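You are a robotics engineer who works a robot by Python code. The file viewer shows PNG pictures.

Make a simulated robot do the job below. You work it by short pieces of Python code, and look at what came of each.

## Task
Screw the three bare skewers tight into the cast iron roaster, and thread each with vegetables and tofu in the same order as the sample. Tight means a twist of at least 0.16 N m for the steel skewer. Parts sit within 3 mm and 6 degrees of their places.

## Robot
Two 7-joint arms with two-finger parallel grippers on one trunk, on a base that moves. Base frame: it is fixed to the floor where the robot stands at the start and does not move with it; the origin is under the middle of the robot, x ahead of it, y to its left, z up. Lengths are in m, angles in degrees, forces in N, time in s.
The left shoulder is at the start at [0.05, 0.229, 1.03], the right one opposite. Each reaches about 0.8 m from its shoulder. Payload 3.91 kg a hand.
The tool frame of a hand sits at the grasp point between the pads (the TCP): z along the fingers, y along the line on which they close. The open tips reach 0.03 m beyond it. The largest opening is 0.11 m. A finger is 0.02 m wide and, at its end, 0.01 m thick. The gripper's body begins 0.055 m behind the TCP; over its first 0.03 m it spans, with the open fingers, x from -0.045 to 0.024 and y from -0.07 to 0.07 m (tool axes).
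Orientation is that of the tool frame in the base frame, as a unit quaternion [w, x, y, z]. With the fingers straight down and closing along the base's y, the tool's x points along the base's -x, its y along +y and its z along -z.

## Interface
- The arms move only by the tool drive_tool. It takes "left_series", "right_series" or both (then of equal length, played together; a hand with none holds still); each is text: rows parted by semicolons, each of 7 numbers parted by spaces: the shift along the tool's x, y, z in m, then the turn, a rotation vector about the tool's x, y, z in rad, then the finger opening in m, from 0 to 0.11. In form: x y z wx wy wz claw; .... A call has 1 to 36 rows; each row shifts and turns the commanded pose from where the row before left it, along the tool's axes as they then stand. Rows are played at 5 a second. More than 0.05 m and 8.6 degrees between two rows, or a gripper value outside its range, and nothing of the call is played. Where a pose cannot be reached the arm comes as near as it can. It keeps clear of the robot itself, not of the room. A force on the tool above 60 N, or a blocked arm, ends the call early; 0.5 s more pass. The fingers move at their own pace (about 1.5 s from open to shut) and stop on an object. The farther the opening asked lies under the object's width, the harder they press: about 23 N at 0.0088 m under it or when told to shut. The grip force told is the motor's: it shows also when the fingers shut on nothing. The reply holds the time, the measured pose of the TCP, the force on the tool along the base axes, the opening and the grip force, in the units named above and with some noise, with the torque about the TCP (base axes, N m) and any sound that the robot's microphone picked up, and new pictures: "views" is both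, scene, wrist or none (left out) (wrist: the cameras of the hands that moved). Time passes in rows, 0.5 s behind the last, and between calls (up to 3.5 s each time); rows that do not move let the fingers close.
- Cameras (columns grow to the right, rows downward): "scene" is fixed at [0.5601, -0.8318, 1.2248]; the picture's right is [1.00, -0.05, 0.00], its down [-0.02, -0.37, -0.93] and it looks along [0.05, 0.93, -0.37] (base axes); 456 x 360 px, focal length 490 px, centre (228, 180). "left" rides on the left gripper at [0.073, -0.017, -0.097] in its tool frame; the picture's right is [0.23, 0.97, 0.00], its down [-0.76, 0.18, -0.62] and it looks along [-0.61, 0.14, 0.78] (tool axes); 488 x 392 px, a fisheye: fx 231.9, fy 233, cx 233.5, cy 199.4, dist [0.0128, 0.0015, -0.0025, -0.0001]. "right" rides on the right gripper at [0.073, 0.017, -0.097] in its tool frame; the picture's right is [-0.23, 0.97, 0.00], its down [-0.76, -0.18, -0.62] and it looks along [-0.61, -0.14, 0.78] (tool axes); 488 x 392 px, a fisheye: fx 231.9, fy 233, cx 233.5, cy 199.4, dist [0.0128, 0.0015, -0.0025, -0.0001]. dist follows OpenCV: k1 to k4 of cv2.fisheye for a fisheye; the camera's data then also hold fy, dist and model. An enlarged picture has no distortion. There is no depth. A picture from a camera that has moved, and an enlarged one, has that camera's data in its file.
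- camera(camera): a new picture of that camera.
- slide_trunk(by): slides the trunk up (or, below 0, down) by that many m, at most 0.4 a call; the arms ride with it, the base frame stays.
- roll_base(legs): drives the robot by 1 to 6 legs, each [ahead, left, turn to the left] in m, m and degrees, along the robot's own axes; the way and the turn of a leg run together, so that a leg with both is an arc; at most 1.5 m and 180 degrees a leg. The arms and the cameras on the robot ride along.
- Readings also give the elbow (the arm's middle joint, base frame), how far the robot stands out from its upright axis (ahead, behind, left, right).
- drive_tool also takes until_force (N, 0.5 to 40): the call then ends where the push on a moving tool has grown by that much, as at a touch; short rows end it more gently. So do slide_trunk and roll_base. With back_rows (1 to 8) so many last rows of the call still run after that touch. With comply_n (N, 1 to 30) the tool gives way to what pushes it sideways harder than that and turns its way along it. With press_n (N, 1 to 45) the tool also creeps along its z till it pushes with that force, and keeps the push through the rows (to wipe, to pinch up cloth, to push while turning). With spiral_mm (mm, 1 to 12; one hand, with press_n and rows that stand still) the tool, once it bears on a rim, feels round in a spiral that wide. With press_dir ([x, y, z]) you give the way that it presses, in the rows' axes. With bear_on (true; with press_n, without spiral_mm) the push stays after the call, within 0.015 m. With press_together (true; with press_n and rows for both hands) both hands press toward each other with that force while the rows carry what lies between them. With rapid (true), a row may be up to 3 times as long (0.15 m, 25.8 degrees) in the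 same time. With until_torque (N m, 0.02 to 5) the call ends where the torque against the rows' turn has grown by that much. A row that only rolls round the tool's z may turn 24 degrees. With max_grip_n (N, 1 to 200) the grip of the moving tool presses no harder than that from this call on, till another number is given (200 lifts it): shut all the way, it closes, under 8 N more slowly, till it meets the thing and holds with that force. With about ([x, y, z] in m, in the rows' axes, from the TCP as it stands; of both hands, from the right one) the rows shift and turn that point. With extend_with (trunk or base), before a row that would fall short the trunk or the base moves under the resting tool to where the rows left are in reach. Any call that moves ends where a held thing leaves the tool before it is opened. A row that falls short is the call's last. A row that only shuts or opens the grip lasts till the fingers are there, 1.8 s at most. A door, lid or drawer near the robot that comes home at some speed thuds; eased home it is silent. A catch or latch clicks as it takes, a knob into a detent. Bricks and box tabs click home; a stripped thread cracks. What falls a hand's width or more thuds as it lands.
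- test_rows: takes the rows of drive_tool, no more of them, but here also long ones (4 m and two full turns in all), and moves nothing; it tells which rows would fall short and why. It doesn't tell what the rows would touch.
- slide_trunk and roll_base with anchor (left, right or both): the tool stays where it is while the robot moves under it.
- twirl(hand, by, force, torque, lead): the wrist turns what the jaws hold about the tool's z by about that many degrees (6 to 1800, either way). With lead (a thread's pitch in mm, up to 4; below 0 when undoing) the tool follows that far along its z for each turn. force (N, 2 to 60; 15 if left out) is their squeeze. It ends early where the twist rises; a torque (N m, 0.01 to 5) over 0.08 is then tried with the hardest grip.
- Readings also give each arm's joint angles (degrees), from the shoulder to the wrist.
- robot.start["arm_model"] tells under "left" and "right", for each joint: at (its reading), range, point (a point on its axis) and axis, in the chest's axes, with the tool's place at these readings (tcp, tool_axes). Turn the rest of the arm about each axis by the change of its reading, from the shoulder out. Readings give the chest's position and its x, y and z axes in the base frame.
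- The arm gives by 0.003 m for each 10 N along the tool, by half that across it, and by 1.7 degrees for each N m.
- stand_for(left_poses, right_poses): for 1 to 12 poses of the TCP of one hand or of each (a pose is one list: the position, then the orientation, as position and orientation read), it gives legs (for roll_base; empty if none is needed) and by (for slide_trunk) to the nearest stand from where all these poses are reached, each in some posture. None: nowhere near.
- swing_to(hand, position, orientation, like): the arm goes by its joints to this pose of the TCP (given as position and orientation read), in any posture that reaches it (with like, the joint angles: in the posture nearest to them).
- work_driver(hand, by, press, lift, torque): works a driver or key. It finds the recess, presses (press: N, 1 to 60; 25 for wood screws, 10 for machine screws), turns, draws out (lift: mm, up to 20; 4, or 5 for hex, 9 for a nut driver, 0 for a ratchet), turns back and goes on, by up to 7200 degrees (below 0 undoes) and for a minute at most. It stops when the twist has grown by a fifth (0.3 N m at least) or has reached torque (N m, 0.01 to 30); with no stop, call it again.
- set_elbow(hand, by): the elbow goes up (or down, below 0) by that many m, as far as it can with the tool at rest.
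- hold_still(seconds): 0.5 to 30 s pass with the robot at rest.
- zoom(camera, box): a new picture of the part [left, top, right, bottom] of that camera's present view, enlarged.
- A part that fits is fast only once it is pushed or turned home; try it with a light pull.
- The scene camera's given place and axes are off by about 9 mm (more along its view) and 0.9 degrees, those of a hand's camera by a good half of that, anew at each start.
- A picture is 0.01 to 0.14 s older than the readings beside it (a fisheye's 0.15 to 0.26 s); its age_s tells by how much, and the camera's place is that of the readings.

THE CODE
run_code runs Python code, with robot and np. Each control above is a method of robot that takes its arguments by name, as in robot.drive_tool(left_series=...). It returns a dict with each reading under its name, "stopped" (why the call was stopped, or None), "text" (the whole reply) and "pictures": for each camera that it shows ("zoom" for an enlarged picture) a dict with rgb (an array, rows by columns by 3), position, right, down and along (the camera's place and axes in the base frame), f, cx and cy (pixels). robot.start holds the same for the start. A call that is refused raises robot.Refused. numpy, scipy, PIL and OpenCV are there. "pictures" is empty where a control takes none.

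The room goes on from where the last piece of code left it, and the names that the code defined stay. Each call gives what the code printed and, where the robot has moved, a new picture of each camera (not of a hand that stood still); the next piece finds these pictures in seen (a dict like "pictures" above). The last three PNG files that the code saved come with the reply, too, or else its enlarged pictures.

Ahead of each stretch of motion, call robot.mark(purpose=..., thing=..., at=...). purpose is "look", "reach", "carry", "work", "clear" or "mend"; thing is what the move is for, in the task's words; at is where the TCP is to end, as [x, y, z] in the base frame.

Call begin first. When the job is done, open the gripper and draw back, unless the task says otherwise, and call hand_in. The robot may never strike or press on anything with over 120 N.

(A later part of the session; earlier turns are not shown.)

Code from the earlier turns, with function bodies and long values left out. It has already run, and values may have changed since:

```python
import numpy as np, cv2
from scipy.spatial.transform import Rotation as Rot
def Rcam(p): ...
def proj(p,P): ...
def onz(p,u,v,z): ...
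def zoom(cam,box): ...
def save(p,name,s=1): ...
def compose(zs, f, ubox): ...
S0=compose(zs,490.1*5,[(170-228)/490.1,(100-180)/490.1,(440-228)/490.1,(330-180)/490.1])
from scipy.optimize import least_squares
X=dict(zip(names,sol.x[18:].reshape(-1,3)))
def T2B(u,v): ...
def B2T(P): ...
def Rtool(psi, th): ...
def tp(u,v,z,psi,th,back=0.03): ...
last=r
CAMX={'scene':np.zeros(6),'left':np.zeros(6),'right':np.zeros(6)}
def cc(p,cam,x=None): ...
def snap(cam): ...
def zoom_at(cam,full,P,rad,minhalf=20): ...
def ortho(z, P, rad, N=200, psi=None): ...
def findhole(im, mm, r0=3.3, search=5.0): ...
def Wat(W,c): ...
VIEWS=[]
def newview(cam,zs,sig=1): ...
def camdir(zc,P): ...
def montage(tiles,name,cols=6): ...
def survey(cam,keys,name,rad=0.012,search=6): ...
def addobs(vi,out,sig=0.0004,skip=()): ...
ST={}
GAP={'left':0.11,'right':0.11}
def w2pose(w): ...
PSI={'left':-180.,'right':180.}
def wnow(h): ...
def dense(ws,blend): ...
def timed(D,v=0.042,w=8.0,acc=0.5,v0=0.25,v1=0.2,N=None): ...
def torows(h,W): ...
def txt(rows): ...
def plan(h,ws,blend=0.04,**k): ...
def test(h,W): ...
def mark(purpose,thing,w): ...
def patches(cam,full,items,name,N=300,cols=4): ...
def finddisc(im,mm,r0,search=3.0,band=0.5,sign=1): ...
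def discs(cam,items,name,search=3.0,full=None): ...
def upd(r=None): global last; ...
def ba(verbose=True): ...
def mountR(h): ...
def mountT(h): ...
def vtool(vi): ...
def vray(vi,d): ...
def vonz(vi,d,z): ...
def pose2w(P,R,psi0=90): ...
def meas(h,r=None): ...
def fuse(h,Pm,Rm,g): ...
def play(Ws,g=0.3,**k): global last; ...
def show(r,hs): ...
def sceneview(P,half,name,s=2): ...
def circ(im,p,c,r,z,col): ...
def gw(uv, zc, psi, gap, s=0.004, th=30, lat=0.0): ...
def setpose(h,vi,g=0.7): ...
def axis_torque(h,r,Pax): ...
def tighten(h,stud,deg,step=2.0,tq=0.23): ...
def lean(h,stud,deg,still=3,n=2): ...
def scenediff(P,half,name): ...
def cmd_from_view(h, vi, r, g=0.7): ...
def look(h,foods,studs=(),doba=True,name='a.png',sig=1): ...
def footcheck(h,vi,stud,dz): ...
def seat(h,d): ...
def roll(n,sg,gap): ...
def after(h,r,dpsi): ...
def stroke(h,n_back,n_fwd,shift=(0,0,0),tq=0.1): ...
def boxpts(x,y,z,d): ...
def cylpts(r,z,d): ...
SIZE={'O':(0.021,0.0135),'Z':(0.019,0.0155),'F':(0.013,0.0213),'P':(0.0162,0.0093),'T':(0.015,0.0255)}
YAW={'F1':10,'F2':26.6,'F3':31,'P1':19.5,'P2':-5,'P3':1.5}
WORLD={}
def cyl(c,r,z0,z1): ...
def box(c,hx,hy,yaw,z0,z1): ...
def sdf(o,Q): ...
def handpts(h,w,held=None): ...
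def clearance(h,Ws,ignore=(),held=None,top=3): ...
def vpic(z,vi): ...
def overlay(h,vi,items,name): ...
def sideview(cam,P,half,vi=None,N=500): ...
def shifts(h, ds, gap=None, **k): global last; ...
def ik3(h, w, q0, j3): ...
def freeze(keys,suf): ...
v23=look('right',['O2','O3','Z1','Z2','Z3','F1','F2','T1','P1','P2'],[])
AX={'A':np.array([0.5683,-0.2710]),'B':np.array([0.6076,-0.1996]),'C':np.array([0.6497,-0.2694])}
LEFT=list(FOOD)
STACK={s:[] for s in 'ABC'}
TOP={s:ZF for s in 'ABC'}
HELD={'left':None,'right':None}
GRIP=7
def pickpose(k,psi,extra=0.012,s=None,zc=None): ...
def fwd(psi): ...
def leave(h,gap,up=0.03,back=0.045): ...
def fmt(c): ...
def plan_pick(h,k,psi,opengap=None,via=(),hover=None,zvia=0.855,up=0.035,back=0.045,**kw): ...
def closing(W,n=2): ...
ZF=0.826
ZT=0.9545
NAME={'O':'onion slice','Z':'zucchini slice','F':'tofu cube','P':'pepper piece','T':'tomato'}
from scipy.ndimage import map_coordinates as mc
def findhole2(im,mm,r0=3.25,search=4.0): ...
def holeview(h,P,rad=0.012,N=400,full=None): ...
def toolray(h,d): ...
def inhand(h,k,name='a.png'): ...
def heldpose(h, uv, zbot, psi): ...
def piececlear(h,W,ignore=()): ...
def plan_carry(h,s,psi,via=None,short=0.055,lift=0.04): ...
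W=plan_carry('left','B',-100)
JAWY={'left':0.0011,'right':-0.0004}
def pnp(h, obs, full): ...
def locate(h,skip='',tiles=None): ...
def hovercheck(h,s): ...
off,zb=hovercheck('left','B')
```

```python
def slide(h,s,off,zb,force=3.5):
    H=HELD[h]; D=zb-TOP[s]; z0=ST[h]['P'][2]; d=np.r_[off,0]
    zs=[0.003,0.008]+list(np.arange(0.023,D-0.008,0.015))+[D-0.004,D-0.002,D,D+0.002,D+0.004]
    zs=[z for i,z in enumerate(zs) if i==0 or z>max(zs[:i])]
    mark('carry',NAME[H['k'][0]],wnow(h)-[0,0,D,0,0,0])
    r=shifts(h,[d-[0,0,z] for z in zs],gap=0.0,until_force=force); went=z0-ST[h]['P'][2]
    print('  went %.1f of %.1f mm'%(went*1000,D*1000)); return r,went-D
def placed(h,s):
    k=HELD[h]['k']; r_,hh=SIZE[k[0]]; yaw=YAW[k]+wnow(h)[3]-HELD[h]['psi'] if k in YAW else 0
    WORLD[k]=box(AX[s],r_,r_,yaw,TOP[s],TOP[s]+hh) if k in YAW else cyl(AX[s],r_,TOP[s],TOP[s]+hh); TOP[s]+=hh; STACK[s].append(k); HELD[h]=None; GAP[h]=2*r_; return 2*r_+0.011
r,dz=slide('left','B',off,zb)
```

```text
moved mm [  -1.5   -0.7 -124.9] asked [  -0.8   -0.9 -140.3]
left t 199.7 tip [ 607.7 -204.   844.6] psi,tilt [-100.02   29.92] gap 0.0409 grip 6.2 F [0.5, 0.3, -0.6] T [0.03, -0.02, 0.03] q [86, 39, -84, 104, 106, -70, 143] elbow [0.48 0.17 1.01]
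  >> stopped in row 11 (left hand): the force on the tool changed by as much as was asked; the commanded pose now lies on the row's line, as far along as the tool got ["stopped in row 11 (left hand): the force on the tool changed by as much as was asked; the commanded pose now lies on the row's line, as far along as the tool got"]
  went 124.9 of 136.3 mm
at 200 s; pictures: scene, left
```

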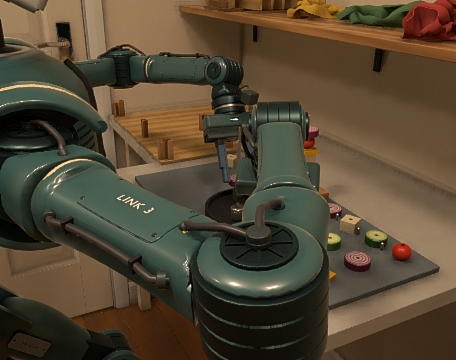

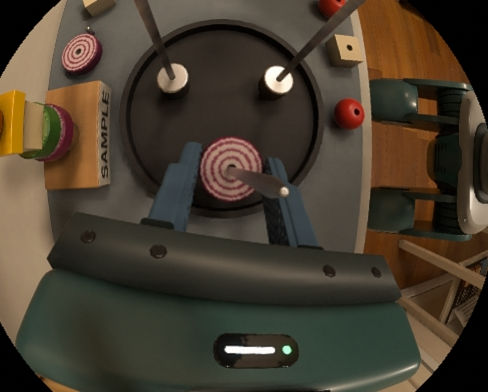

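```python
def ridecheck(h,s):
    vi,full=locate(h,skip=s); P,R=vtool(vi); H=HELD[h]; Ph=P+R@H['H']
    zv=vpic(zoom_at(h,full,Ph,0.012),vi); im,_=ortho(zv,Ph,0.012,400); g=np.clip((im/255.)**0.55*255,0,255).astype(np.uint8)
    for a in np.linspace(0,2*np.pi,20,endpoint=False): cv2.circle(g,(int(199.5+3.4/0.06*np.cos(a)),int(199.5+3.4/0.06*np.sin(a))),1,(0,255,0),-1)
    off=AX[s]-B2T(Ph)[:2]; zb=Ph[2]-SIZE[H['k'][0]][1]; print('  rod - hole',(off*1000).round(2),'underside over seat %.1f'%((zb-TOP[s])*1000),pose2w(P,R,PSI[h]).round(2)); return off,zb,g
off,zb,g=ridecheck('left','B')
im=sideview('right',np.r_[T2B(*AX['B']),0.825],0.03,v23,N=400); montage([g,im],'a.png',2)
```

```text
fix from {'O4': 0.2, 'F1': 0.1, 'T1': 0.3, 'Ab': 0.2} view error [ 0.2 -0.6 -0.6  0.9  0.4  0.2]
  rod - hole [0.5  0.62] underside over seat 11.7 [ 607.62 -204.58  845.17 -100.03   29.96   -0.28]
right picture right is [ 0.99 -0.13 -0.  ] mm/px 0.15
at 200 s; pictures: b.png, a.png
```

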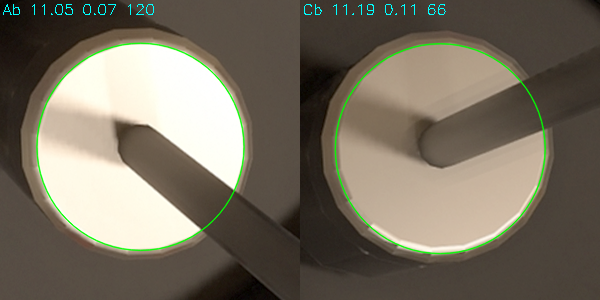

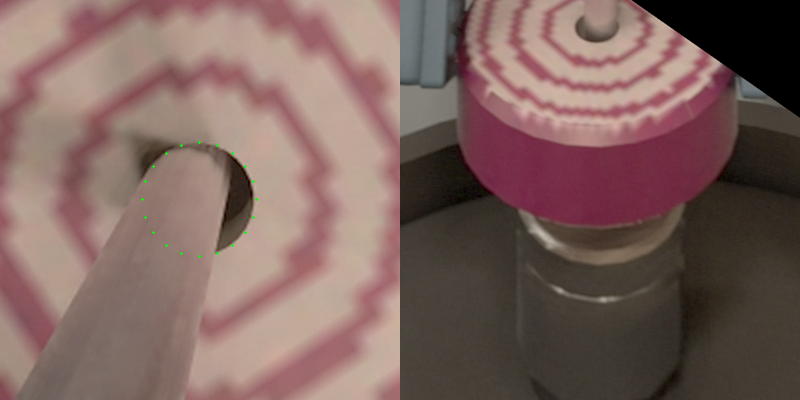

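```python
def slide(h,s,off,zb,force=4):
    H=HELD[h]; D=zb-TOP[s]; z0=ST[h]['P'][2]; d=np.r_[off,0]
    zs=[0.003]+list(np.arange(0.008,D-0.006,0.015))+[D-0.003,D,D+0.002,D+0.004]
    zs=[z for i,z in enumerate(zs) if i==0 or z>max(zs[:i])]
    mark('carry',NAME[H['k'][0]],wnow(h)-[0,0,D,0,0,0])
    r=shifts(h,[d-[0,0,z] for z in zs],gap=0.0,until_force=force); went=z0-ST[h]['P'][2]
    print('  went %.1f of %.1f mm'%(went*1000,D*1000)); return r,went-D
r,dz=slide('left','B',off,zb)
off,zb,g=ridecheck('left','B')
im=sideview('right',np.r_[T2B(*AX['B']),0.825],0.03,v23,N=400); montage([g,im],'a.png',2)
```

```text
moved mm [ -0.1   0.5 -10.6] asked [  0.5   0.6 -15.7]
left t 201.3 tip [ 608.1 -203.4  834. ] psi,tilt [-100.01   29.93] gap 0.0409 grip 6.8 F [-0.4, 0.2, 0.0] T [0.03, -0.02, 0.0] q [85, 39, -84, 104, 105, -69, 142] elbow [0.48 0.17 1.  ]
  >> stopped in row 5 (left hand): the force on the tool changed by as much as was asked; the commanded pose now lies on the row's line, as far along as the tool got ["stopped in row 5 (left hand): the force on the tool changed by as much as was asked; the commanded pose now lies on the row's line, as far along as the tool got"]
  went 10.6 of 11.7 mm
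  fix from {'O4': 0.2, 'F1': 0.3, 'T1': 0.1, 'Ab': 0.5} view error [-0.1  0.2 -0.7  0.3 -0.1  0.2]
  rod - hole [-0.21 -0.26] underside over seat 1.0 [ 608.34 -203.7   834.43 -100.     29.98   -0.28]
right picture right is [ 0.99 -0.13 -0.  ] mm/px 0.15
at 201 s; pictures: scene, left, b.png, a.png
```

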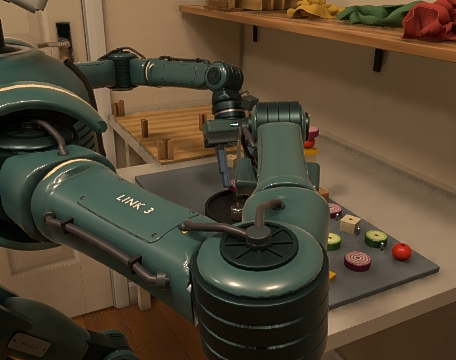

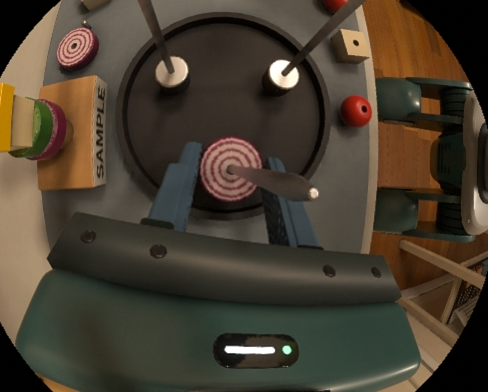

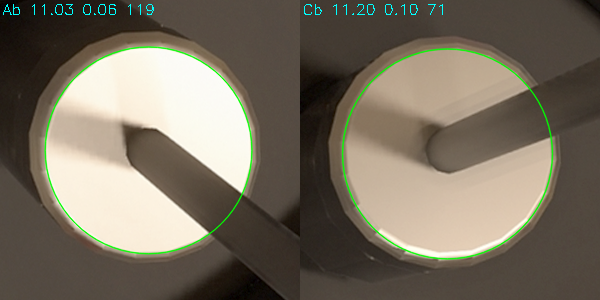

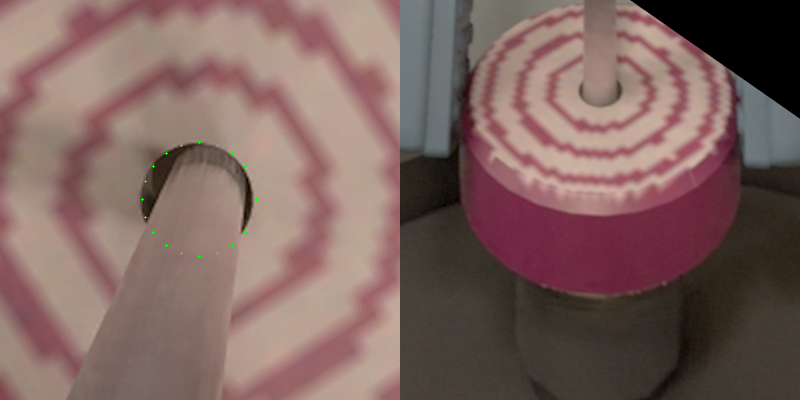

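```python
SIZE={'O':(0.021,0.014),'Z':(0.019,0.016),'F':(0.013,0.022),'P':(0.0162,0.010),'T':(0.015,0.026)}; ZM=0.7927
ZC={'O':0.0035,'Z':0.004,'F':0.0055,'P':0.0025,'T':0.0035}
def pickpose(k,psi,extra=0.012,s=None,zc=None):
    h='left' if k in('O5','O6','F3','P3') else 'right'
    return gw(B2T(X[k]),ZM+(ZC[k[0]] if zc is None else zc),psi,2*SIZE[k[0]][0]+extra,s=(0.003 if k[0] in 'T' else 0.004) if s is None else s,lat=JAWY[h])
def go_pick(h,k,W,other=None):
    Wc=closing(np.r_[W,W[-1:]]); Ws={h:Wc}
    if other is not None:
        o='left' if h=='right' else 'right'; n=len(other)-(len(W)+1)
        if n>0: Ws[h]=closing(np.r_[W,[W[-1]]*(n+1)])
        Ws[o]=other
    mark('reach',NAME[k[0]],W[-1]); r=play(Ws,max_grip_n=GRIP)
    g=r[h+'_finger_gap']; assert abs(g-2*SIZE[k[0]][0])<0.004 and r[h+'_finger_force']>3 and not r['stopped'],'grip?'
    return r
gap=placed('left','B')
WL=plan_pick('left','F3',-59,opengap=gap,hover=0.865); test('left',WL)
w0=wnow('right'); wp=pickpose('O2',55); WR=timed(dense([w0,wp+[0,0,0.03,0,0,0],wp],0.01),v=0.012,v1=0.3); print(len(WR),fmt(clearance('right',WR)))
r=go_pick('right','O2',WR,other=WL)
inhand('right','O2'); W=plan_carry('right','A',65); test('right',W)
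```

```text
left F3 10 rows; clearance [('O5', 9.0, 0), ('rodB', 22.8, 0), ('footB', 24.9, 0), ('rim', 33.2, 0), ('F3', 45.8, 7)]
every row is in reach
7 [('O2', 5.6, 5), ('P2', 14.5, 6), ('T2', 16.9, 6)]
  err mm [-1.8 -0.9  0.8] deg [ 0.2   0.33 -0.12]
  err mm [ 0.4 -0.2 -0.1] deg [-0.05  0.18  0.06]
right t 205.2 tip [ 562.6 -419.   801.5] psi,tilt [54.96 30.04] gap 0.0415 grip 6.7 F [0.1, 0.2, -0.3] T [0.0, -0.03, 0.0] q [80, 73, -88, 134, -100, 57, 6] elbow [ 0.33 -0.76  1.01]
left t 205.2 tip [693.   -3.5 865. ] psi,tilt [-58.98  29.96] gap 0.0374 grip 0.1 F [-0.7, -0.3, 0.7] T [-0.01, 0.0, -0.01] q [86, 63, -81, 100, 101, -68, 157] elbow [0.39 0.26 1.02]
hole in tool [-0.47 -0.24 23.69] r 3.46 e 0.02 shift from its place [0.2 0.6 0. ]
right carry 9 rows; hand [('rodA', 21.7, 8), ('P2', 26.5, 0), ('Z1', 28.5, 0), ('T2', 28.9, 0)] piece [('rodA', 7.5, 7), ('T2', 43.8, 0), ('P2', 47.1, 0), ('Z1', 48.1, 0)]
every row is in reach
at 205 s; pictures: scene, right, left, a.png
```

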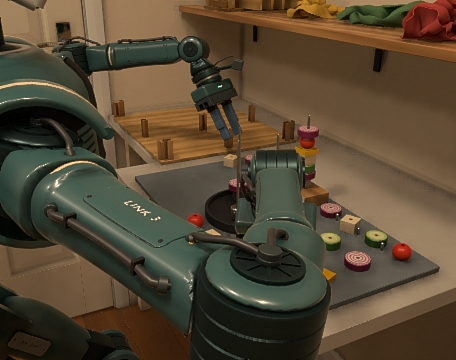

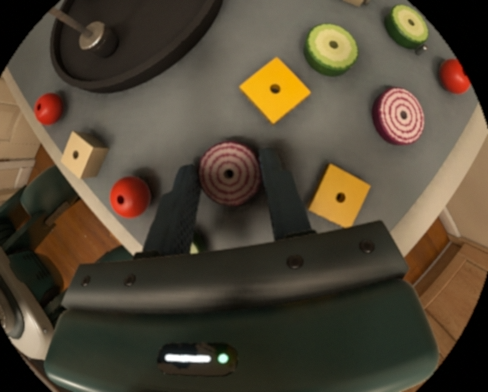

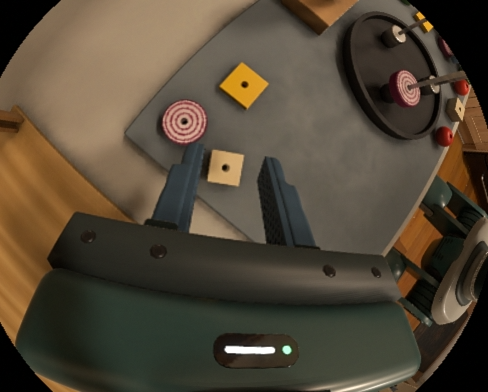

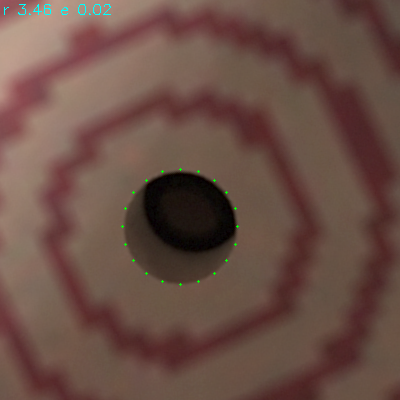

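```python
def afterpick(h,k):
    if k in LEFT: LEFT.remove(k)
    vi,_=locate(h); P,R=vtool(vi); print('  seen - tracked',(B2T(P-ST[h]['P'])*1000).round(1),np.degrees(Rot.from_matrix(R@ST[h]['R'].T).as_rotvec()).round(2)); fuse(h,P,R,0.7); inhand(h,k,'c.png')
afterpick('right','O2'); W=plan_carry('right','A',65)
mark('carry',NAME['O'],W[-1]); r=play({'right':W},g=0.0)
off,zb=hovercheck('right','A')
```

```text
fix from {'O3': 0.2, 'Z2': 0.3, 'Z3': 0.6, 'F1': 0.2, 'P1': 0.6, 'P2': 0.2, 'T1': 0.1, 'T2': 0.2, 'T3': 0.1} view error [ 1.  -0.1 -0.1  1.1  1.8  1.8]
  seen - tracked [-0.7 -0.2  0.4] [ 0.14  0.11 -0.17]
hole in tool [-0.62 -0.28 23.94] r 3.46 e 0.02 shift from its place [-0.3  0.5  0. ]
right carry 9 rows; hand [('rodA', 21.8, 8), ('P2', 27.0, 0), ('Z1', 28.3, 0), ('T2', 28.5, 0)] piece [('rodA', 7.5, 7), ('T2', 43.5, 0), ('P2', 47.3, 0), ('Z1', 47.8, 0)]
  err mm [-1.7  1.8 -0.2] deg [-0.15 -0.23  0.01]
right t 207.5 tip [ 570.1 -267.9  970.6] psi,tilt [65. 30.] gap 0.0415 grip 6.6 F [-1.0, 0.3, -0.2] T [0.02, 0.0, 0.01] q [102, 40, -76, 120, -80, 76, 19] elbow [ 0.47 -0.65  1.09]
  fix from {'O4': 0.4, 'Z2': 0.1, 'Z3': 0.1, 'F1': 0.4, 'F2': 0.6, 'P2': 0.1, 'Bt': 0.5, 'Ct': 0.6} view error [ 0.8 -0.3 -0.1 -0.9 -1.3  0.6]
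  hole r 3.40 e 0.02; moved in hand [-0.01  0.    0.  ] ; tip - hole mm [ 0.81 -1.2 ] ; underside over tip 7.0 ; pose [ 569.27 -266.71  970.52   64.98   29.81    0.16]
at 208 s; pictures: scene, right, c.png, b.png, a.png
```

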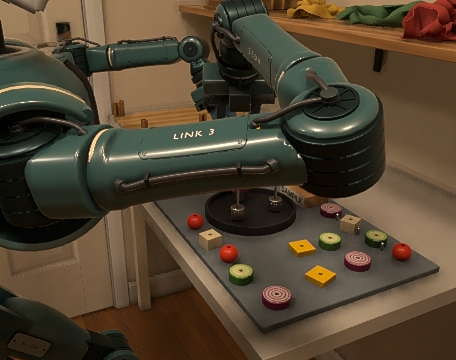

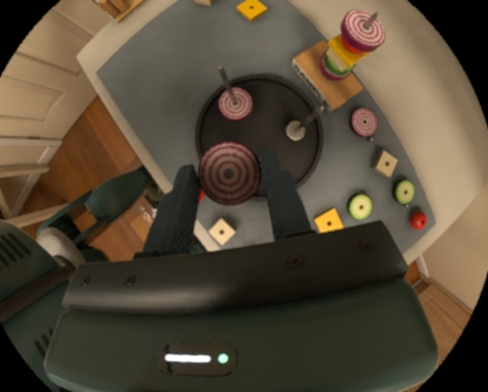

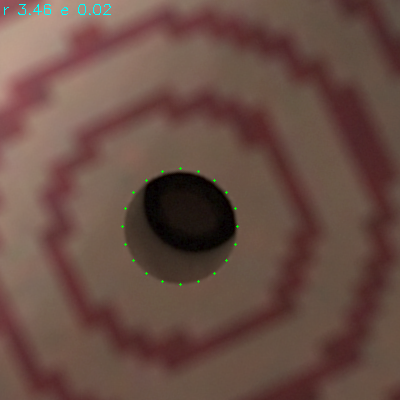

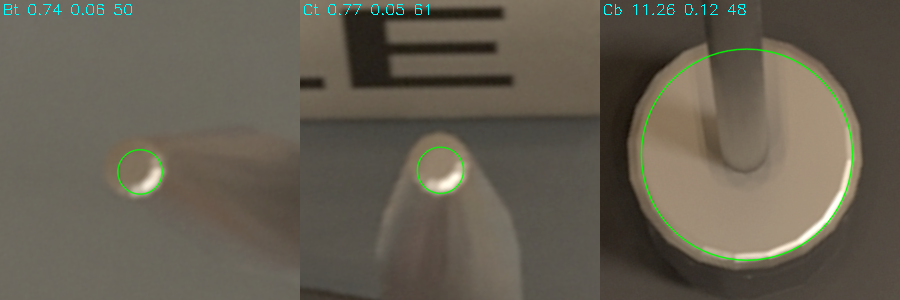

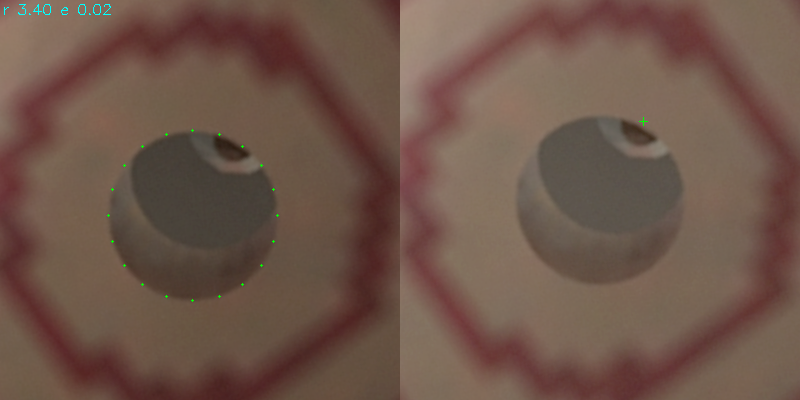

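```python
r,dz=slide('right','A',np.array([0.00045,-0.0008]),zb)
off,zb,g=ridecheck('right','A'); save(g,'a.png')
```

```text
moved mm [   1.    -1.2 -134.3] asked [   0.4   -0.8 -139.5]
right t 213.9 tip [ 570.1 -268.   836.3] psi,tilt [64.98 29.85] gap 0.0415 grip 6.2 F [0.2, -0.3, 0.7] T [0.02, 0.04, 0.0] q [89, 42, -89, 126, -100, 63, 21] elbow [ 0.46 -0.66  1.02]
  >> stopped in row 13 (right hand): the force on the tool changed by as much as was asked; the commanded pose now lies on the row's line, as far along as the tool got ["stopped in row 13 (right hand): the force on the tool changed by as much as was asked; the commanded pose now lies on the row's line, as far along as the tool got"]
  went 134.3 of 135.5 mm
  fix from {'O4': 0.2, 'Z3': 0.2, 'F2': 0.2, 'Cb': 0.5} view error [ 0.6 -0.  -0.3  0.1  0.9 -0.3]
  rod - hole [-0.76  0.1 ] underside over seat 1.3 [ 570.82 -268.    836.31   65.     29.8     0.12]
at 214 s; pictures: scene, right, b.png, a.png
```

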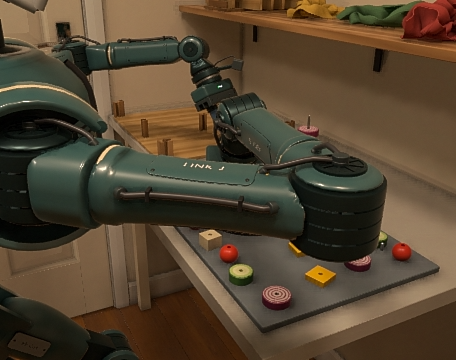

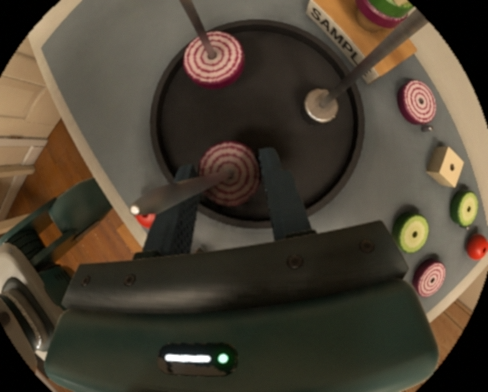

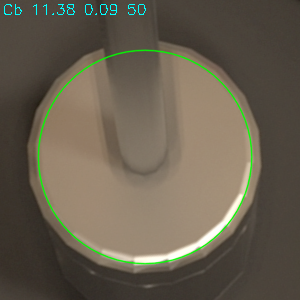

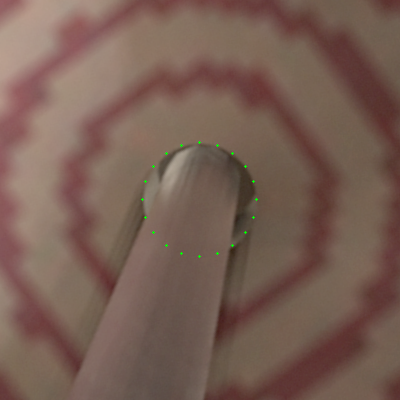

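```python
def seen_now(h,s,g=0.6):
    vi,_=locate(h,skip=s); fuse(h,*vtool(vi),g)
seen_now('right','A'); gap=placed('right','A')
W=plan_pick('right','O4',85,opengap=gap,via=[[0.64,-0.345,0.865,78,30,0.054]],zvia=0.845); test('right',W)
cl=clearance('right',W[1:],ignore=('O4','O2'),top=1)[0]; assert cl[1]>8,cl
r=go_pick('right','O4',W); afterpick('right','O4')
W=plan_carry('right','C',88,via=[[0.69,-0.30,0.98,87,30,0]],lift=0.03); test('right',W)
```

```text
fix from {'O4': 0.1, 'Z3': 0.3, 'F2': 0.2} view error [ 0.5 -0.  -0.3  0.1  0.9 -0.1]
right O4 10 rows; clearance [('O4', 5.6, 8), ('O2', 12.3, 0), ('block', 22.2, 7), ('rodA', 23.3, 0), ('pin0', 24.2, 8)]
every row is in reach
  err mm [0.9 0.4 0.5] deg [-0.17 -0.12  0.13]
right t 217.9 tip [ 749.4 -310.   801.3] psi,tilt [85.04 29.94] gap 0.0411 grip 6.5 F [0.0, 0.2, 0.3] T [0.01, -0.01, 0.02] q [82, 29, -83, 72, -76, 69, -47] elbow [ 0.5  -0.6   0.99]
  fix from {'F1': 0.3} view error [ 0.2 -0.3  0.4  0.5  0.9  0.3]
  seen - tracked [ 0.1  0.1 -0.3] [-0.09 -0.13  0.08]
hole in tool [-1.93 -0.3  22.45] r 3.45 e 0.02 shift from its place [ 0.4 -0.6  0. ]
right carry 8 rows; hand [('rodC', 21.2, 7), ('block', 22.8, 0), ('pin0', 26.8, 0), ('rim', 37.2, 0)] piece [('rodC', 7.5, 6), ('block', 30.9, 0), ('sample', 37.4, 1), ('pin0', 41.6, 0)]
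every row is in reach
at 218 s; pictures: scene, right, b.png, c.png
```

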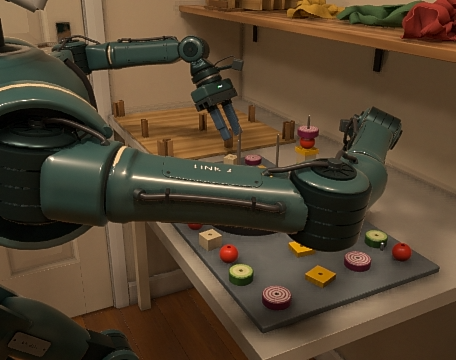

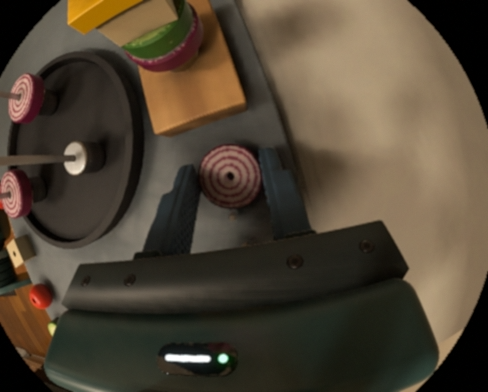

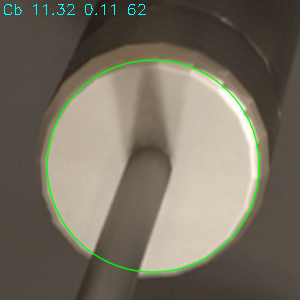

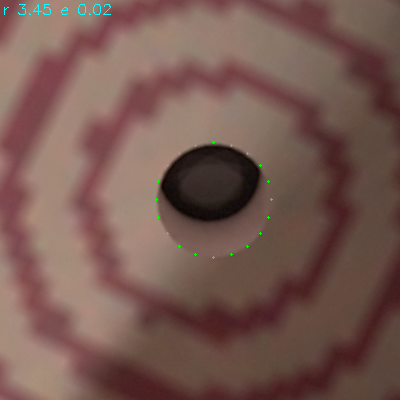

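```python
LOG=[]
def thread(h,s,W,f=0.6):
    k=HELD[h]['k']; cl=clearance(h,W,held=k,top=1)[0]; pc=piececlear(h,W[2:-4]) if len(W)>6 else [(0,9)]
    assert cl[1]>6 or cl[2]==0,cl
    assert pc[0][1]>6,pc
    mark('carry',NAME[k[0]],W[-1]); r=play({h:W},g=0.0)
    assert not r['stopped'] and abs(r[h+'_finger_gap']-2*SIZE[k[0]][0])<0.004,'carry'
    off,zb=hovercheck(h,s); n=np.linalg.norm(off)
    assert n<0.003 and HC['ok'],'look first'
    d=off*max(f,1-0.0007/max(n,1e-6)); r,dz=slide(h,s,d,zb)
    o2,zb2,g=ridecheck(h,s); save(g,'b.png'); LOG.append((h,s,k,off*1000,d*1000,o2*1000,(zb2-TOP[s])*1000))
    return zb2-TOP[s],o2,zb2
HC={}
def hovercheck(h,s):
    vi,full=locate(h,skip=s); P,R=vtool(vi); H=HELD[h]; Ph=P+R@H['H']
    d,g,r_,e,zc,Wg=holeview(h,Ph,rad=0.008,full=full); Pn=vonz(vi,d,Ph[2])
    zv=vpic(zoom_at(h,full,Ph,0.008),vi); tip=np.r_[T2B(*AX[s]),ZT]; o=zv['position']; q=o+(tip-o)*(Ph[2]-o[2])/(tip[2]-o[2]); dq=B2T(q-Pn)
    im,_=ortho(zv,Pn,0.008,400); g2=np.clip((im/255.)**0.55*255,0,255).astype(np.uint8); cv2.drawMarker(g2,(int(199.5-dq[1]*25000),int(199.5-dq[0]*25000)),(0,255,0),0,8,1)
    montage([g,g2],'a.png',2); off=(AX[s]-B2T(Pn)[:2]); zb=Ph[2]-SIZE[H['k'][0]][1]
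    HC['ok']=3.1<r_<3.8 and e<0.08 and np.linalg.norm(Pn-Ph)<0.0005 and zb-ZT>0.003
    print('  hole r %.2f e %.2f; moved in hand'%(r_,e),(B2T(Pn-Ph)*1000).round(2),'; tip - hole mm',(off*1000).round(2),'; underside over tip %.1f'%((zb-ZT)*1000),'; pose',pose2w(P,R,PSI[h]).round(2))
    fuse(h,P,R,0.7); return off,zb
def ridecheck(h,s):
    vi,full=locate(h,skip=s); P,R=vtool(vi); H=HELD[h]; Ph=P+R@H['H']
    zv=vpic(zoom_at(h,full,Ph,0.012),vi); im,_=ortho(zv,Ph,0.012,400); g=np.clip((im/255.)**0.55*255,0,255).astype(np.uint8)
    for a in np.linspace(0,2*np.pi,20,endpoint=False): cv2.circle(g,(int(199.5+3.4/0.06*np.cos(a)),int(199.5+3.4/0.06*np.sin(a))),1,(0,255,0),-1)
    off=AX[s]-B2T(Ph)[:2]; zb=Ph[2]-SIZE[H['k'][0]][1]; print('  rod - hole',(off*1000).round(2),'underside over seat %.1f'%((zb-TOP[s])*1000),pose2w(P,R,PSI[h]).round(2)); fuse(h,P,R,0.6); return off,zb,g
res=thread('right','C',W)
```

```text
err mm [ 2.3  0.8 -0.6] deg [0.04 0.35 0.21]
right t 220.1 tip [ 650.2 -264.   969.9] psi,tilt [88. 30.] gap 0.0411 grip 6.5 F [-0.6, -0.6, 0.1] T [-0.01, 0.03, 0.02] q [99, 32, -78, 92, -68, 79, -26] elbow [ 0.5  -0.62  1.08]
  fix from {'P3': 0.6, 'T1': 0.3, 'At': 0.3, 'Bt': 0.4} view error [-0.3  0.4 -0.5  0.2  0.2  1.2]
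  hole r 3.40 e 0.03; moved in hand [-0.01  0.07  0.  ] ; tip - hole mm [-2.01 -0.78] ; underside over tip 6.6 ; pose [ 652.16 -263.24  969.53   88.14   30.15   -0.29]
  moved mm [  -2.1   -0.2 -134.9] asked [  -1.4   -0.5 -139.1]
right t 226.7 tip [ 650.  -263.9  834.7] psi,tilt [88.1  30.14] gap 0.0411 grip 6.1 F [0.7, 0.3, 0.5] T [0.01, 0.01, -0.02] q [86, 35, -85, 98, -79, 66, -28] elbow [ 0.49 -0.63  1.01]
  >> stopped in row 14 (right hand): the force on the tool changed by as much as was asked; the commanded pose now lies on the row's line, as far along as the tool got ["stopped in row 14 (right hand): the force on the tool changed by as much as was asked; the commanded pose now lies on the row's line, as far along as the tool got"]
  went 134.9 of 135.1 mm
  fix from {'T1': 0.1} view error [ 0.1  0.1  0.1 -0.1  0.3 -0.1]
  rod - hole [ 1.05 -0.85] underside over seat 0.2 [ 649.1  -263.09  834.63   88.13   30.24   -0.23]
at 227 s; pictures: scene, right, a.png, b.png
```

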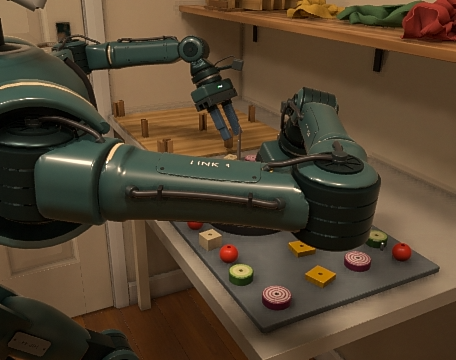

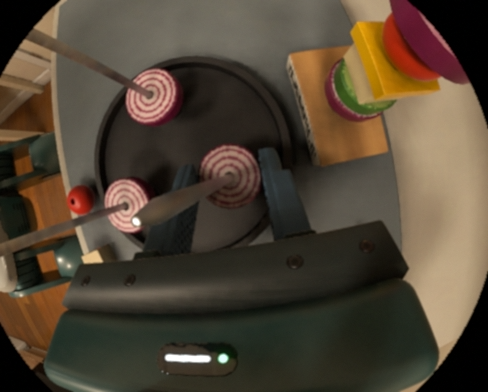

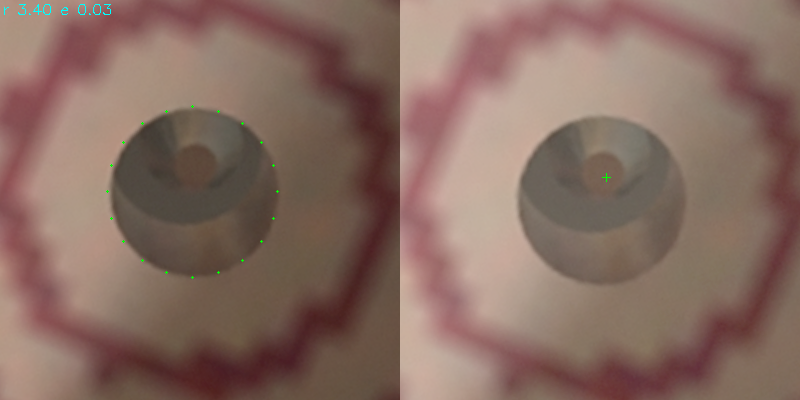

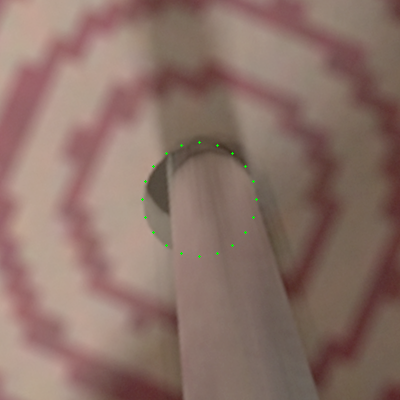

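```python
def slide(h,s,off,zb,force=4,f0=1.0,f1=1.0):
    H=HELD[h]; D=zb-TOP[s]; z0=ST[h]['P'][2]; d=np.r_[off,0]
    zs=[0.003]+list(np.arange(0.008,D-0.006,0.015))+[D-0.003,D,D+0.002,D+0.004]
    zs=[z for i,z in enumerate(zs) if i==0 or z>max(zs[:i])]
    mark('carry',NAME[H['k'][0]],wnow(h)-[0,0,D,0,0,0])
    r=shifts(h,[d*np.interp(z,[0.012,0.12],[f0,f1])-[0,0,z] for z in zs],gap=0.0,until_force=force); went=z0-ST[h]['P'][2]
    print('  went %.1f of %.1f mm'%(went*1000,D*1000)); return r,went-D
def thread(h,s,W):
    k=HELD[h]['k']; cl=clearance(h,W[1:],held=k,top=1)[0]; pc=piececlear(h,W[2:-4])
    assert cl[1]>6,cl
    assert pc[0][1]>6,pc
    mark('carry',NAME[k[0]],W[-1]); r=play({h:W},g=0.0)
    assert not r['stopped'] and abs(r[h+'_finger_gap']-2*SIZE[k[0]][0])<0.004,'carry'
    off,zb=hovercheck(h,s); n=np.linalg.norm(off)
    assert n<0.0035 and HC['ok'],'look first'
    return down(h,s,off,zb)
def down(h,s,off,zb):
    k=HELD[h]['k']; r,dz=slide(h,s,off,zb,f0=0.8,f1=0.45)
    o2,zb2,g=ridecheck(h,s); save(g,'b.png'); LOG.append((h,s,k,off*1000,o2*1000,(zb2-TOP[s])*1000))
    return zb2-TOP[s],o2,zb2
def show(r,hs):
    for h in hs:
        w=wnow(h); print(h,'t',r['time_s'],'tip',(w[:3]*1000).round(1),w[3:5].round(1),'gap',r[h+'_finger_gap'],'grip',r[h+'_finger_force'],'F',r[h+'_contact_force'],'q',np.round(r[h+'_joint angles']).astype(int).tolist(),'elbow',B2T(r[h+'_elbow']).round(2))
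    ex=[l for l in r['text'].split('\n') if not l.startswith(('left_','right_','time_s','trunk travel','robot x','stands out','chest','stopped in row')) and 'joints allow' not in l]
    if r['stopped'] or ex: print('  >>',(r['stopped'] or '')[:95],ex)
def fetch(h,s,k,psi,other=None,minclear=5,**kw):
    prev=HELD[h]['k'] if HELD[h] else None; gap=placed(h,s) if prev else None
    W=plan_pick(h,k,psi,opengap=gap,**kw); t=robot.test_rows(**{h+'_series':txt(torows(h,W))})['text']
    cl=clearance(h,W[1:],ignore=(k,prev),top=1)[0]; PEND.update(h=h,k=k,W=W,gap=gap)
    assert t.startswith('every row is in reach'),t
    assert cl[1]>minclear,cl
    r=go_pick(h,k,W,other=other); afterpick(h,k); return r
PEND={}
r=fetch('right','C','Z3',80,zvia=0.845,via=[[0.69,-0.37,0.865,84,30,0.052]])
W=plan_carry('right','C',88)
```

```text
right Z3 9 rows; clearance [('Z3', 5.6, 7), ('O4', 10.4, 0), ('pin2', 21.5, 7), ('pin1', 22.6, 7), ('T3', 23.1, 7)]
  err mm [-0.5  0.7 -1.6] deg [ 0.1  -0.25 -0.18]
right t 230.3 tip [ 752.2 -434.3  801.2] [79.9 30. ] gap 0.0369 grip 6.2 F [0.2, 0.2, -0.7] q [80, 44, -80, 74, -74, 72, -55] elbow [ 0.46 -0.67  0.99]
  fix from {'Z1': 0.3, 'Z2': 0.2, 'F2': 0.2, 'P2': 0.2} view error [-0.  -0.5 -0.8  0.3 -0.4 -0.7]
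  seen - tracked [-0.2  0.8 -0.4] [ 0.09 -0.14 -0.09]
hole in tool [-1.   -0.26 20.52] r 3.45 e 0.02 shift from its place [-0.2 -0.2  0. ]
right carry 9 rows; hand [('rodC', 19.4, 8), ('pin2', 24.2, 0), ('F2', 25.6, 0), ('pin1', 28.3, 0)] piece [('rodC', 7.4, 7), ('F2', 34.7, 0), ('pin1', 41.6, 0), ('pin2', 43.4, 0)]
at 230 s; pictures: scene, right, c.png
```

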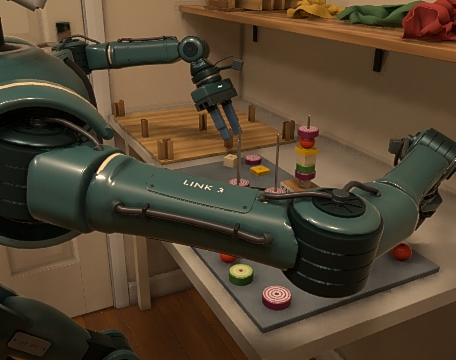

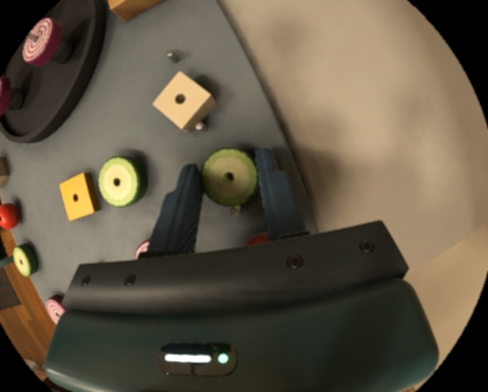

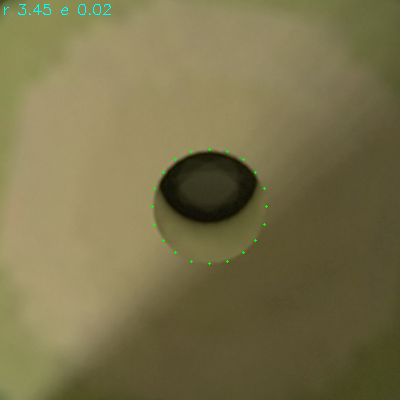

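```python
def fuse(h,Pm,Rm,g):
    s=ST[h]; gr=g if g>=1 else 0.4*g; s['P']=s['P']+g*(Pm-s['P']); s['R']=Rot.from_rotvec(gr*Rot.from_matrix(Rm@s['R'].T).as_rotvec()).as_matrix()@s['R']
res=thread('right','C',W)
assert abs(res[0])<0.0025,'not seated'
r=fetch('right','C','Z1',60,zvia=0.845,via=[[0.60,-0.38,0.865,76,30,0.05]])
W=plan_carry('right','A',65)
```

```text
err mm [ 12.9 -20.7  12.3] deg [-0.32 -0.1  -0.36]
right t 232.5 tip [ 663.1 -284.6  982.1] [87.6 29.7] gap 0.0201 grip 0.0 F [0.8, -0.5, 0.0] q [100, 34, -77, 90, -67, 82, -28] elbow [ 0.49 -0.63  1.08]
  >> stopped in row 9 (right hand): the held thing left the tool; the commanded pose is now the meas []
Traceback (most recent call last):
  File "code76", line 4, in <module>
    res=thread('right','C',W)
  File "code75", line 14, in thread
    assert not r['stopped'] and abs(r[h+'_finger_gap']-2*SIZE[k[0]][0])<0.004,'carry'
           ^^^^^^^^^^^^^^^^^^^^^^^^^^^^^^^^^^^^^^^^^^^^^^^^^^^^^^^^^^^^^^^^^^
AssertionError: carry
at 233 s; pictures: scene, right
```

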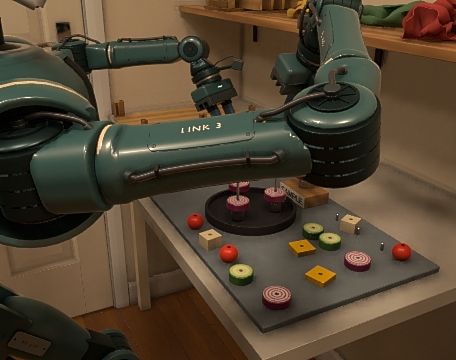

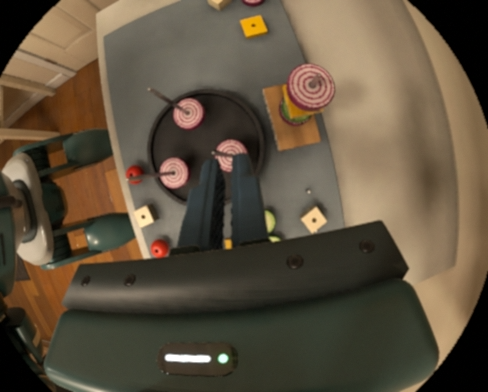

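```python
print(last['text'])
zs=[zoom('scene',[x,y,x+76,y+60]) for x in (270,346) for y in (190,250)]
S1=compose(zs,490.1*6,[(270-228)/490.1,(190-180)/490.1,(422-228)/490.1,(310-180)/490.1]); save(S1,'a.png')
save(zoom('right',[220,170,340,260]),'b.png',2)
```

```text
time_s: 232.5
left_position: [0.6295, 0.2714, 0.8906]
left_orientation: [0.081, 0.918, -0.302, 0.246]
left_contact_force: [0.6, -0.4, -0.5]
left_wrist_torque: [0.02, -0.03, 0.01]
left_finger_gap: 0.0374
left_finger_force: 0.0
left_joint angles: [88.4, 62.8, -83.3, 100.0, 101.8, -67.5, 156.6]
left_elbow: [0.2608, 0.3829, 1.0316]
right_position: [0.7265, -0.0233, 1.0082]
right_orientation: [-0.21, 0.554, 0.792, 0.147]
right_contact_force: [0.8, -0.5, 0.0]
right_wrist_torque: [-0.02, 0.01, 0.03]
right_finger_gap: 0.0201
right_finger_force: 0.0
right_joint angles: [99.6, 33.6, -77.4, 89.5, -67.4, 81.7, -28.4]
right_elbow: [0.6929, -0.3902, 1.079]
right joints allow a turn about the tool's z of: [240.0, -140.0]
trunk travel left (down, up): [-0.249, 0.254]
robot x, y, heading: [0.2548, -0.1567, 22.4]
stands out: [0.553, 0.295, 0.56, 0.452]
chest position: [0.2554, -0.1534, 1.0297]
chest axes: [[0.9246, 0.3809, 0.0], [-0.3809, 0.9246, -0.0004], [-0.0002, 0.0003, 1.0]]
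stopped in row 9 (right hand): the held thing left the tool; the commanded pose is now the measured one
at 233 s; pictures: a.png, b.png
```

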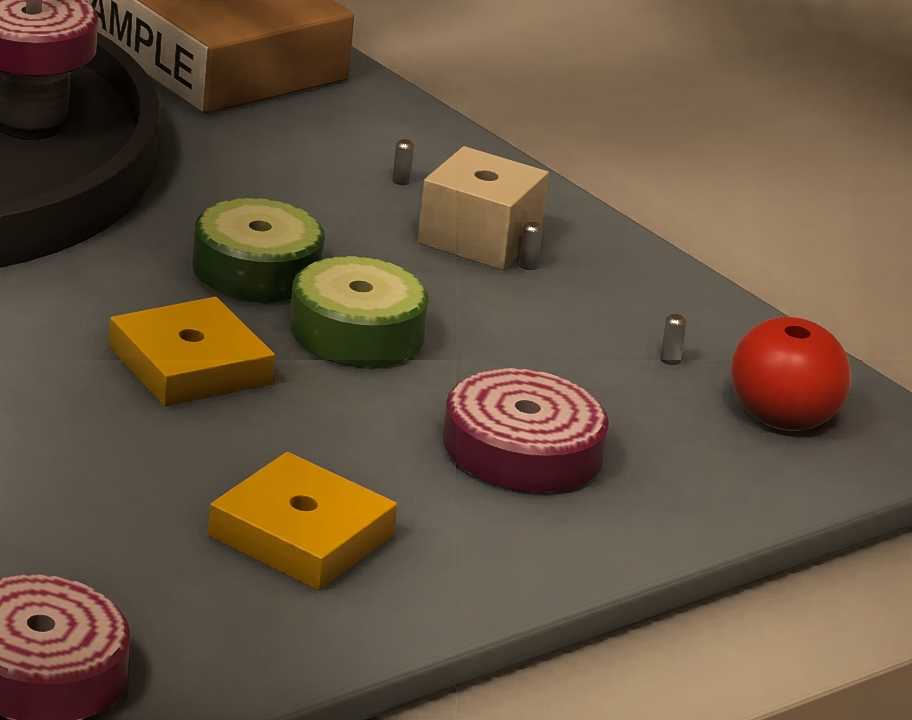

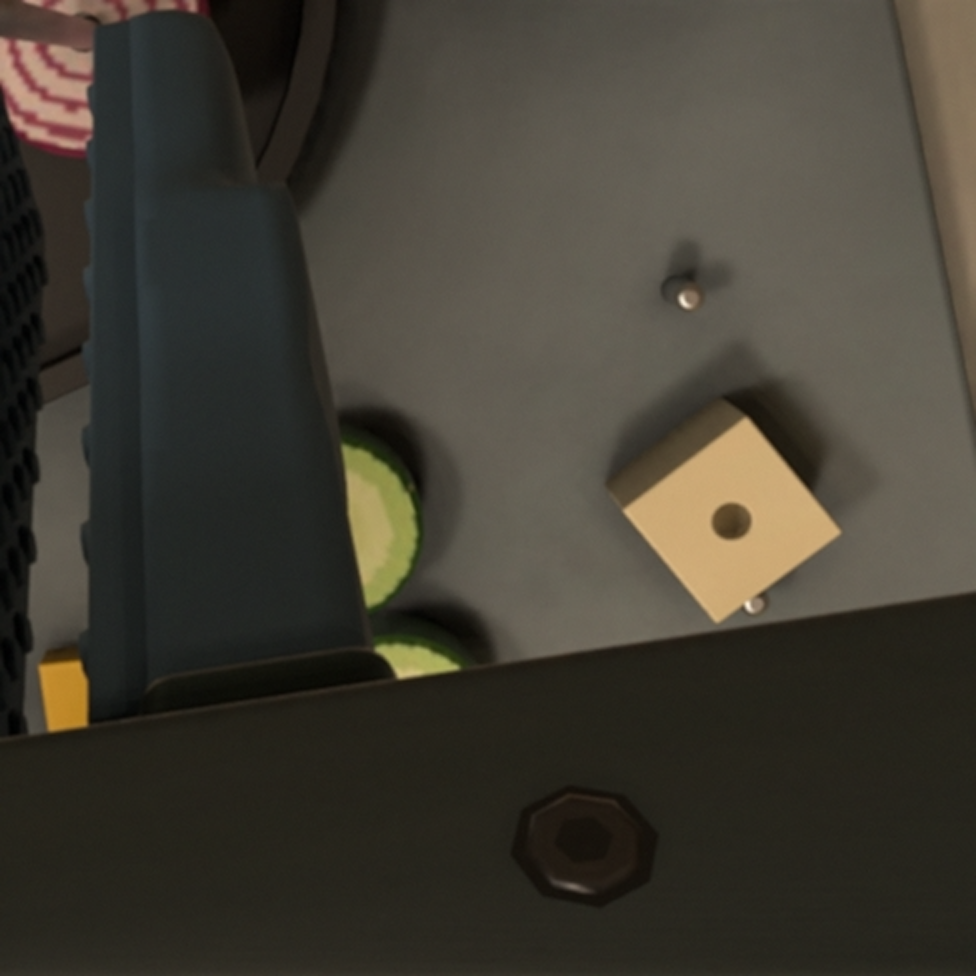

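```python
S1c=cc(S1,'scene'); S0c2=cc(S0,'scene')
for k,uv,uv0 in [('Z2',(361,286),(801,689)),('P2',(191,335),(660,729)),('F2',(486,175),(904,597)),('O3',(528,407),(939,789))]:
    print(k,'moved',(B2T(onz(S1c,*uv,X[k][2])-onz(S0c2,*uv0,X[k][2]))*1000).round(1),'map bias',(B2T(X[k]-onz(S1c,*uv,X[k][2]))*1000).round(1))
bias=X['Z2']-onz(S1c,361,286,X['Z2'][2]); freeze(['Z3'],'_0'); X['Z3']=onz(S1c,260,225,X['Z2'][2])+bias; print(B2T(X['Z3']))
HELD['right']=None; LEFT.append('Z3'); WORLD['Z3']=cyl(B2T(X['Z3']),0.019,ZM,X['Z3'][2]); GAP['right']=0.02
print([(p,fmt(clearance('right',pickpose('Z3',p),ignore=('Z3',),top=2))) for p in (60,70,80,90,100)])
GRIPS={'O':16,'Z':16,'P':16,'F':12,'T':12}; ZC={'O':0.003,'Z':0.003,'F':0.004,'P':0.0022,'T':0.003}
def go_pick(h,k,W,other=None,purpose='reach'):
    Wc=closing(np.r_[W,W[-1:]]); Ws={h:Wc}
    if other is not None:
        o='left' if h=='right' else 'right'; n=len(other)-(len(W)+1)
        if n>0: Ws[h]=closing(np.r_[W,[W[-1]]*(n+1)])
        Ws[o]=other
    mark(purpose,NAME[k[0]],W[-1]); r=play(Ws,max_grip_n=GRIPS[k[0]])
    g=r[h+'_finger_gap']; assert abs(g-2*SIZE[k[0]][0])<0.004 and r[h+'_finger_force']>3 and not r['stopped'],'grip?'
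    return r
W=plan_pick('right','Z3',88,via=[[0.666,-0.35,0.965,88,30,0.05]],zvia=0.85); test('right',W)
```

```text
Z2 moved [0.2 0.4 0. ] map bias [-0.4 -0.5  0. ]
P2 moved [-0.3  0.   0. ] map bias [-0.1 -0.5  0. ]
F2 moved [0.9 0.6 0. ] map bias [-0.9 -0.7  0. ]
O3 moved [ 0.2 -0.2  0. ] map bias [-0.3 -0.2  0. ]
[ 0.66867174 -0.36929584  0.80866042]
[(60, [('Z2', 3.7, 0), ('rim', 12.3, 0)]), (70, [('Z2', 7.7, 0), ('rim', 15.0, 0)]), (80, [('Z2', 12.0, 0), ('P2', 15.9, 0)]), (90, [('P2', 11.2, 0), ('F2', 15.0, 0)]), (100, [('P2', 6.2, 0), ('F2', 10.3, 0)])]
right Z3 8 rows; clearance [('Z3', 5.6, 6), ('P2', 11.7, 6), ('F2', 15.2, 6), ('Z2', 15.2, 6), ('rim', 23.1, 6)]
every row is in reach
at 233 s; pictures: scene
```

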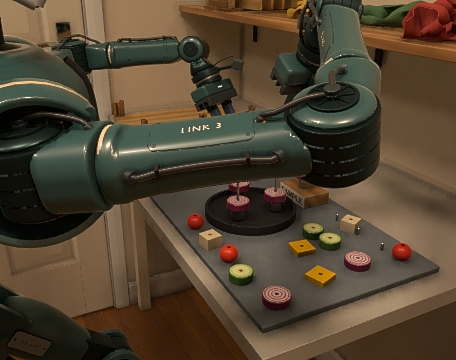

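```python
r=go_pick('right','Z3',W,purpose='mend'); afterpick('right','Z3')
save(zoom('right',[170,120,290,240]),'b.png',2)
```

```text
err mm [-2.9 -1.5  0.4] deg [ 0.29 -0.2  -0.29]
right t 236.5 tip [ 668.4 -365.1  800.8] [88. 30.] gap 0.0355 grip 14.7 F [0.5, 1.1, -0.1] q [81, 48, -84, 96, -76, 67, -44] elbow [ 0.44 -0.68  0.99]
  fix from {'F1': 0.2, 'T1': 0.3, 'T2': 0.3} view error [-0.2 -0.7  0.2  0.4  0.1  0.7]
  seen - tracked [-1.5 -0.1  0.1] [ 0.27 -0.18 -0.29]
hole in tool [ 0.04 -0.28 21.07] r 3.46 e 0.01 shift from its place [-1.8 -0.3 -0. ]
at 237 s; pictures: scene, right, c.png, b.png
```

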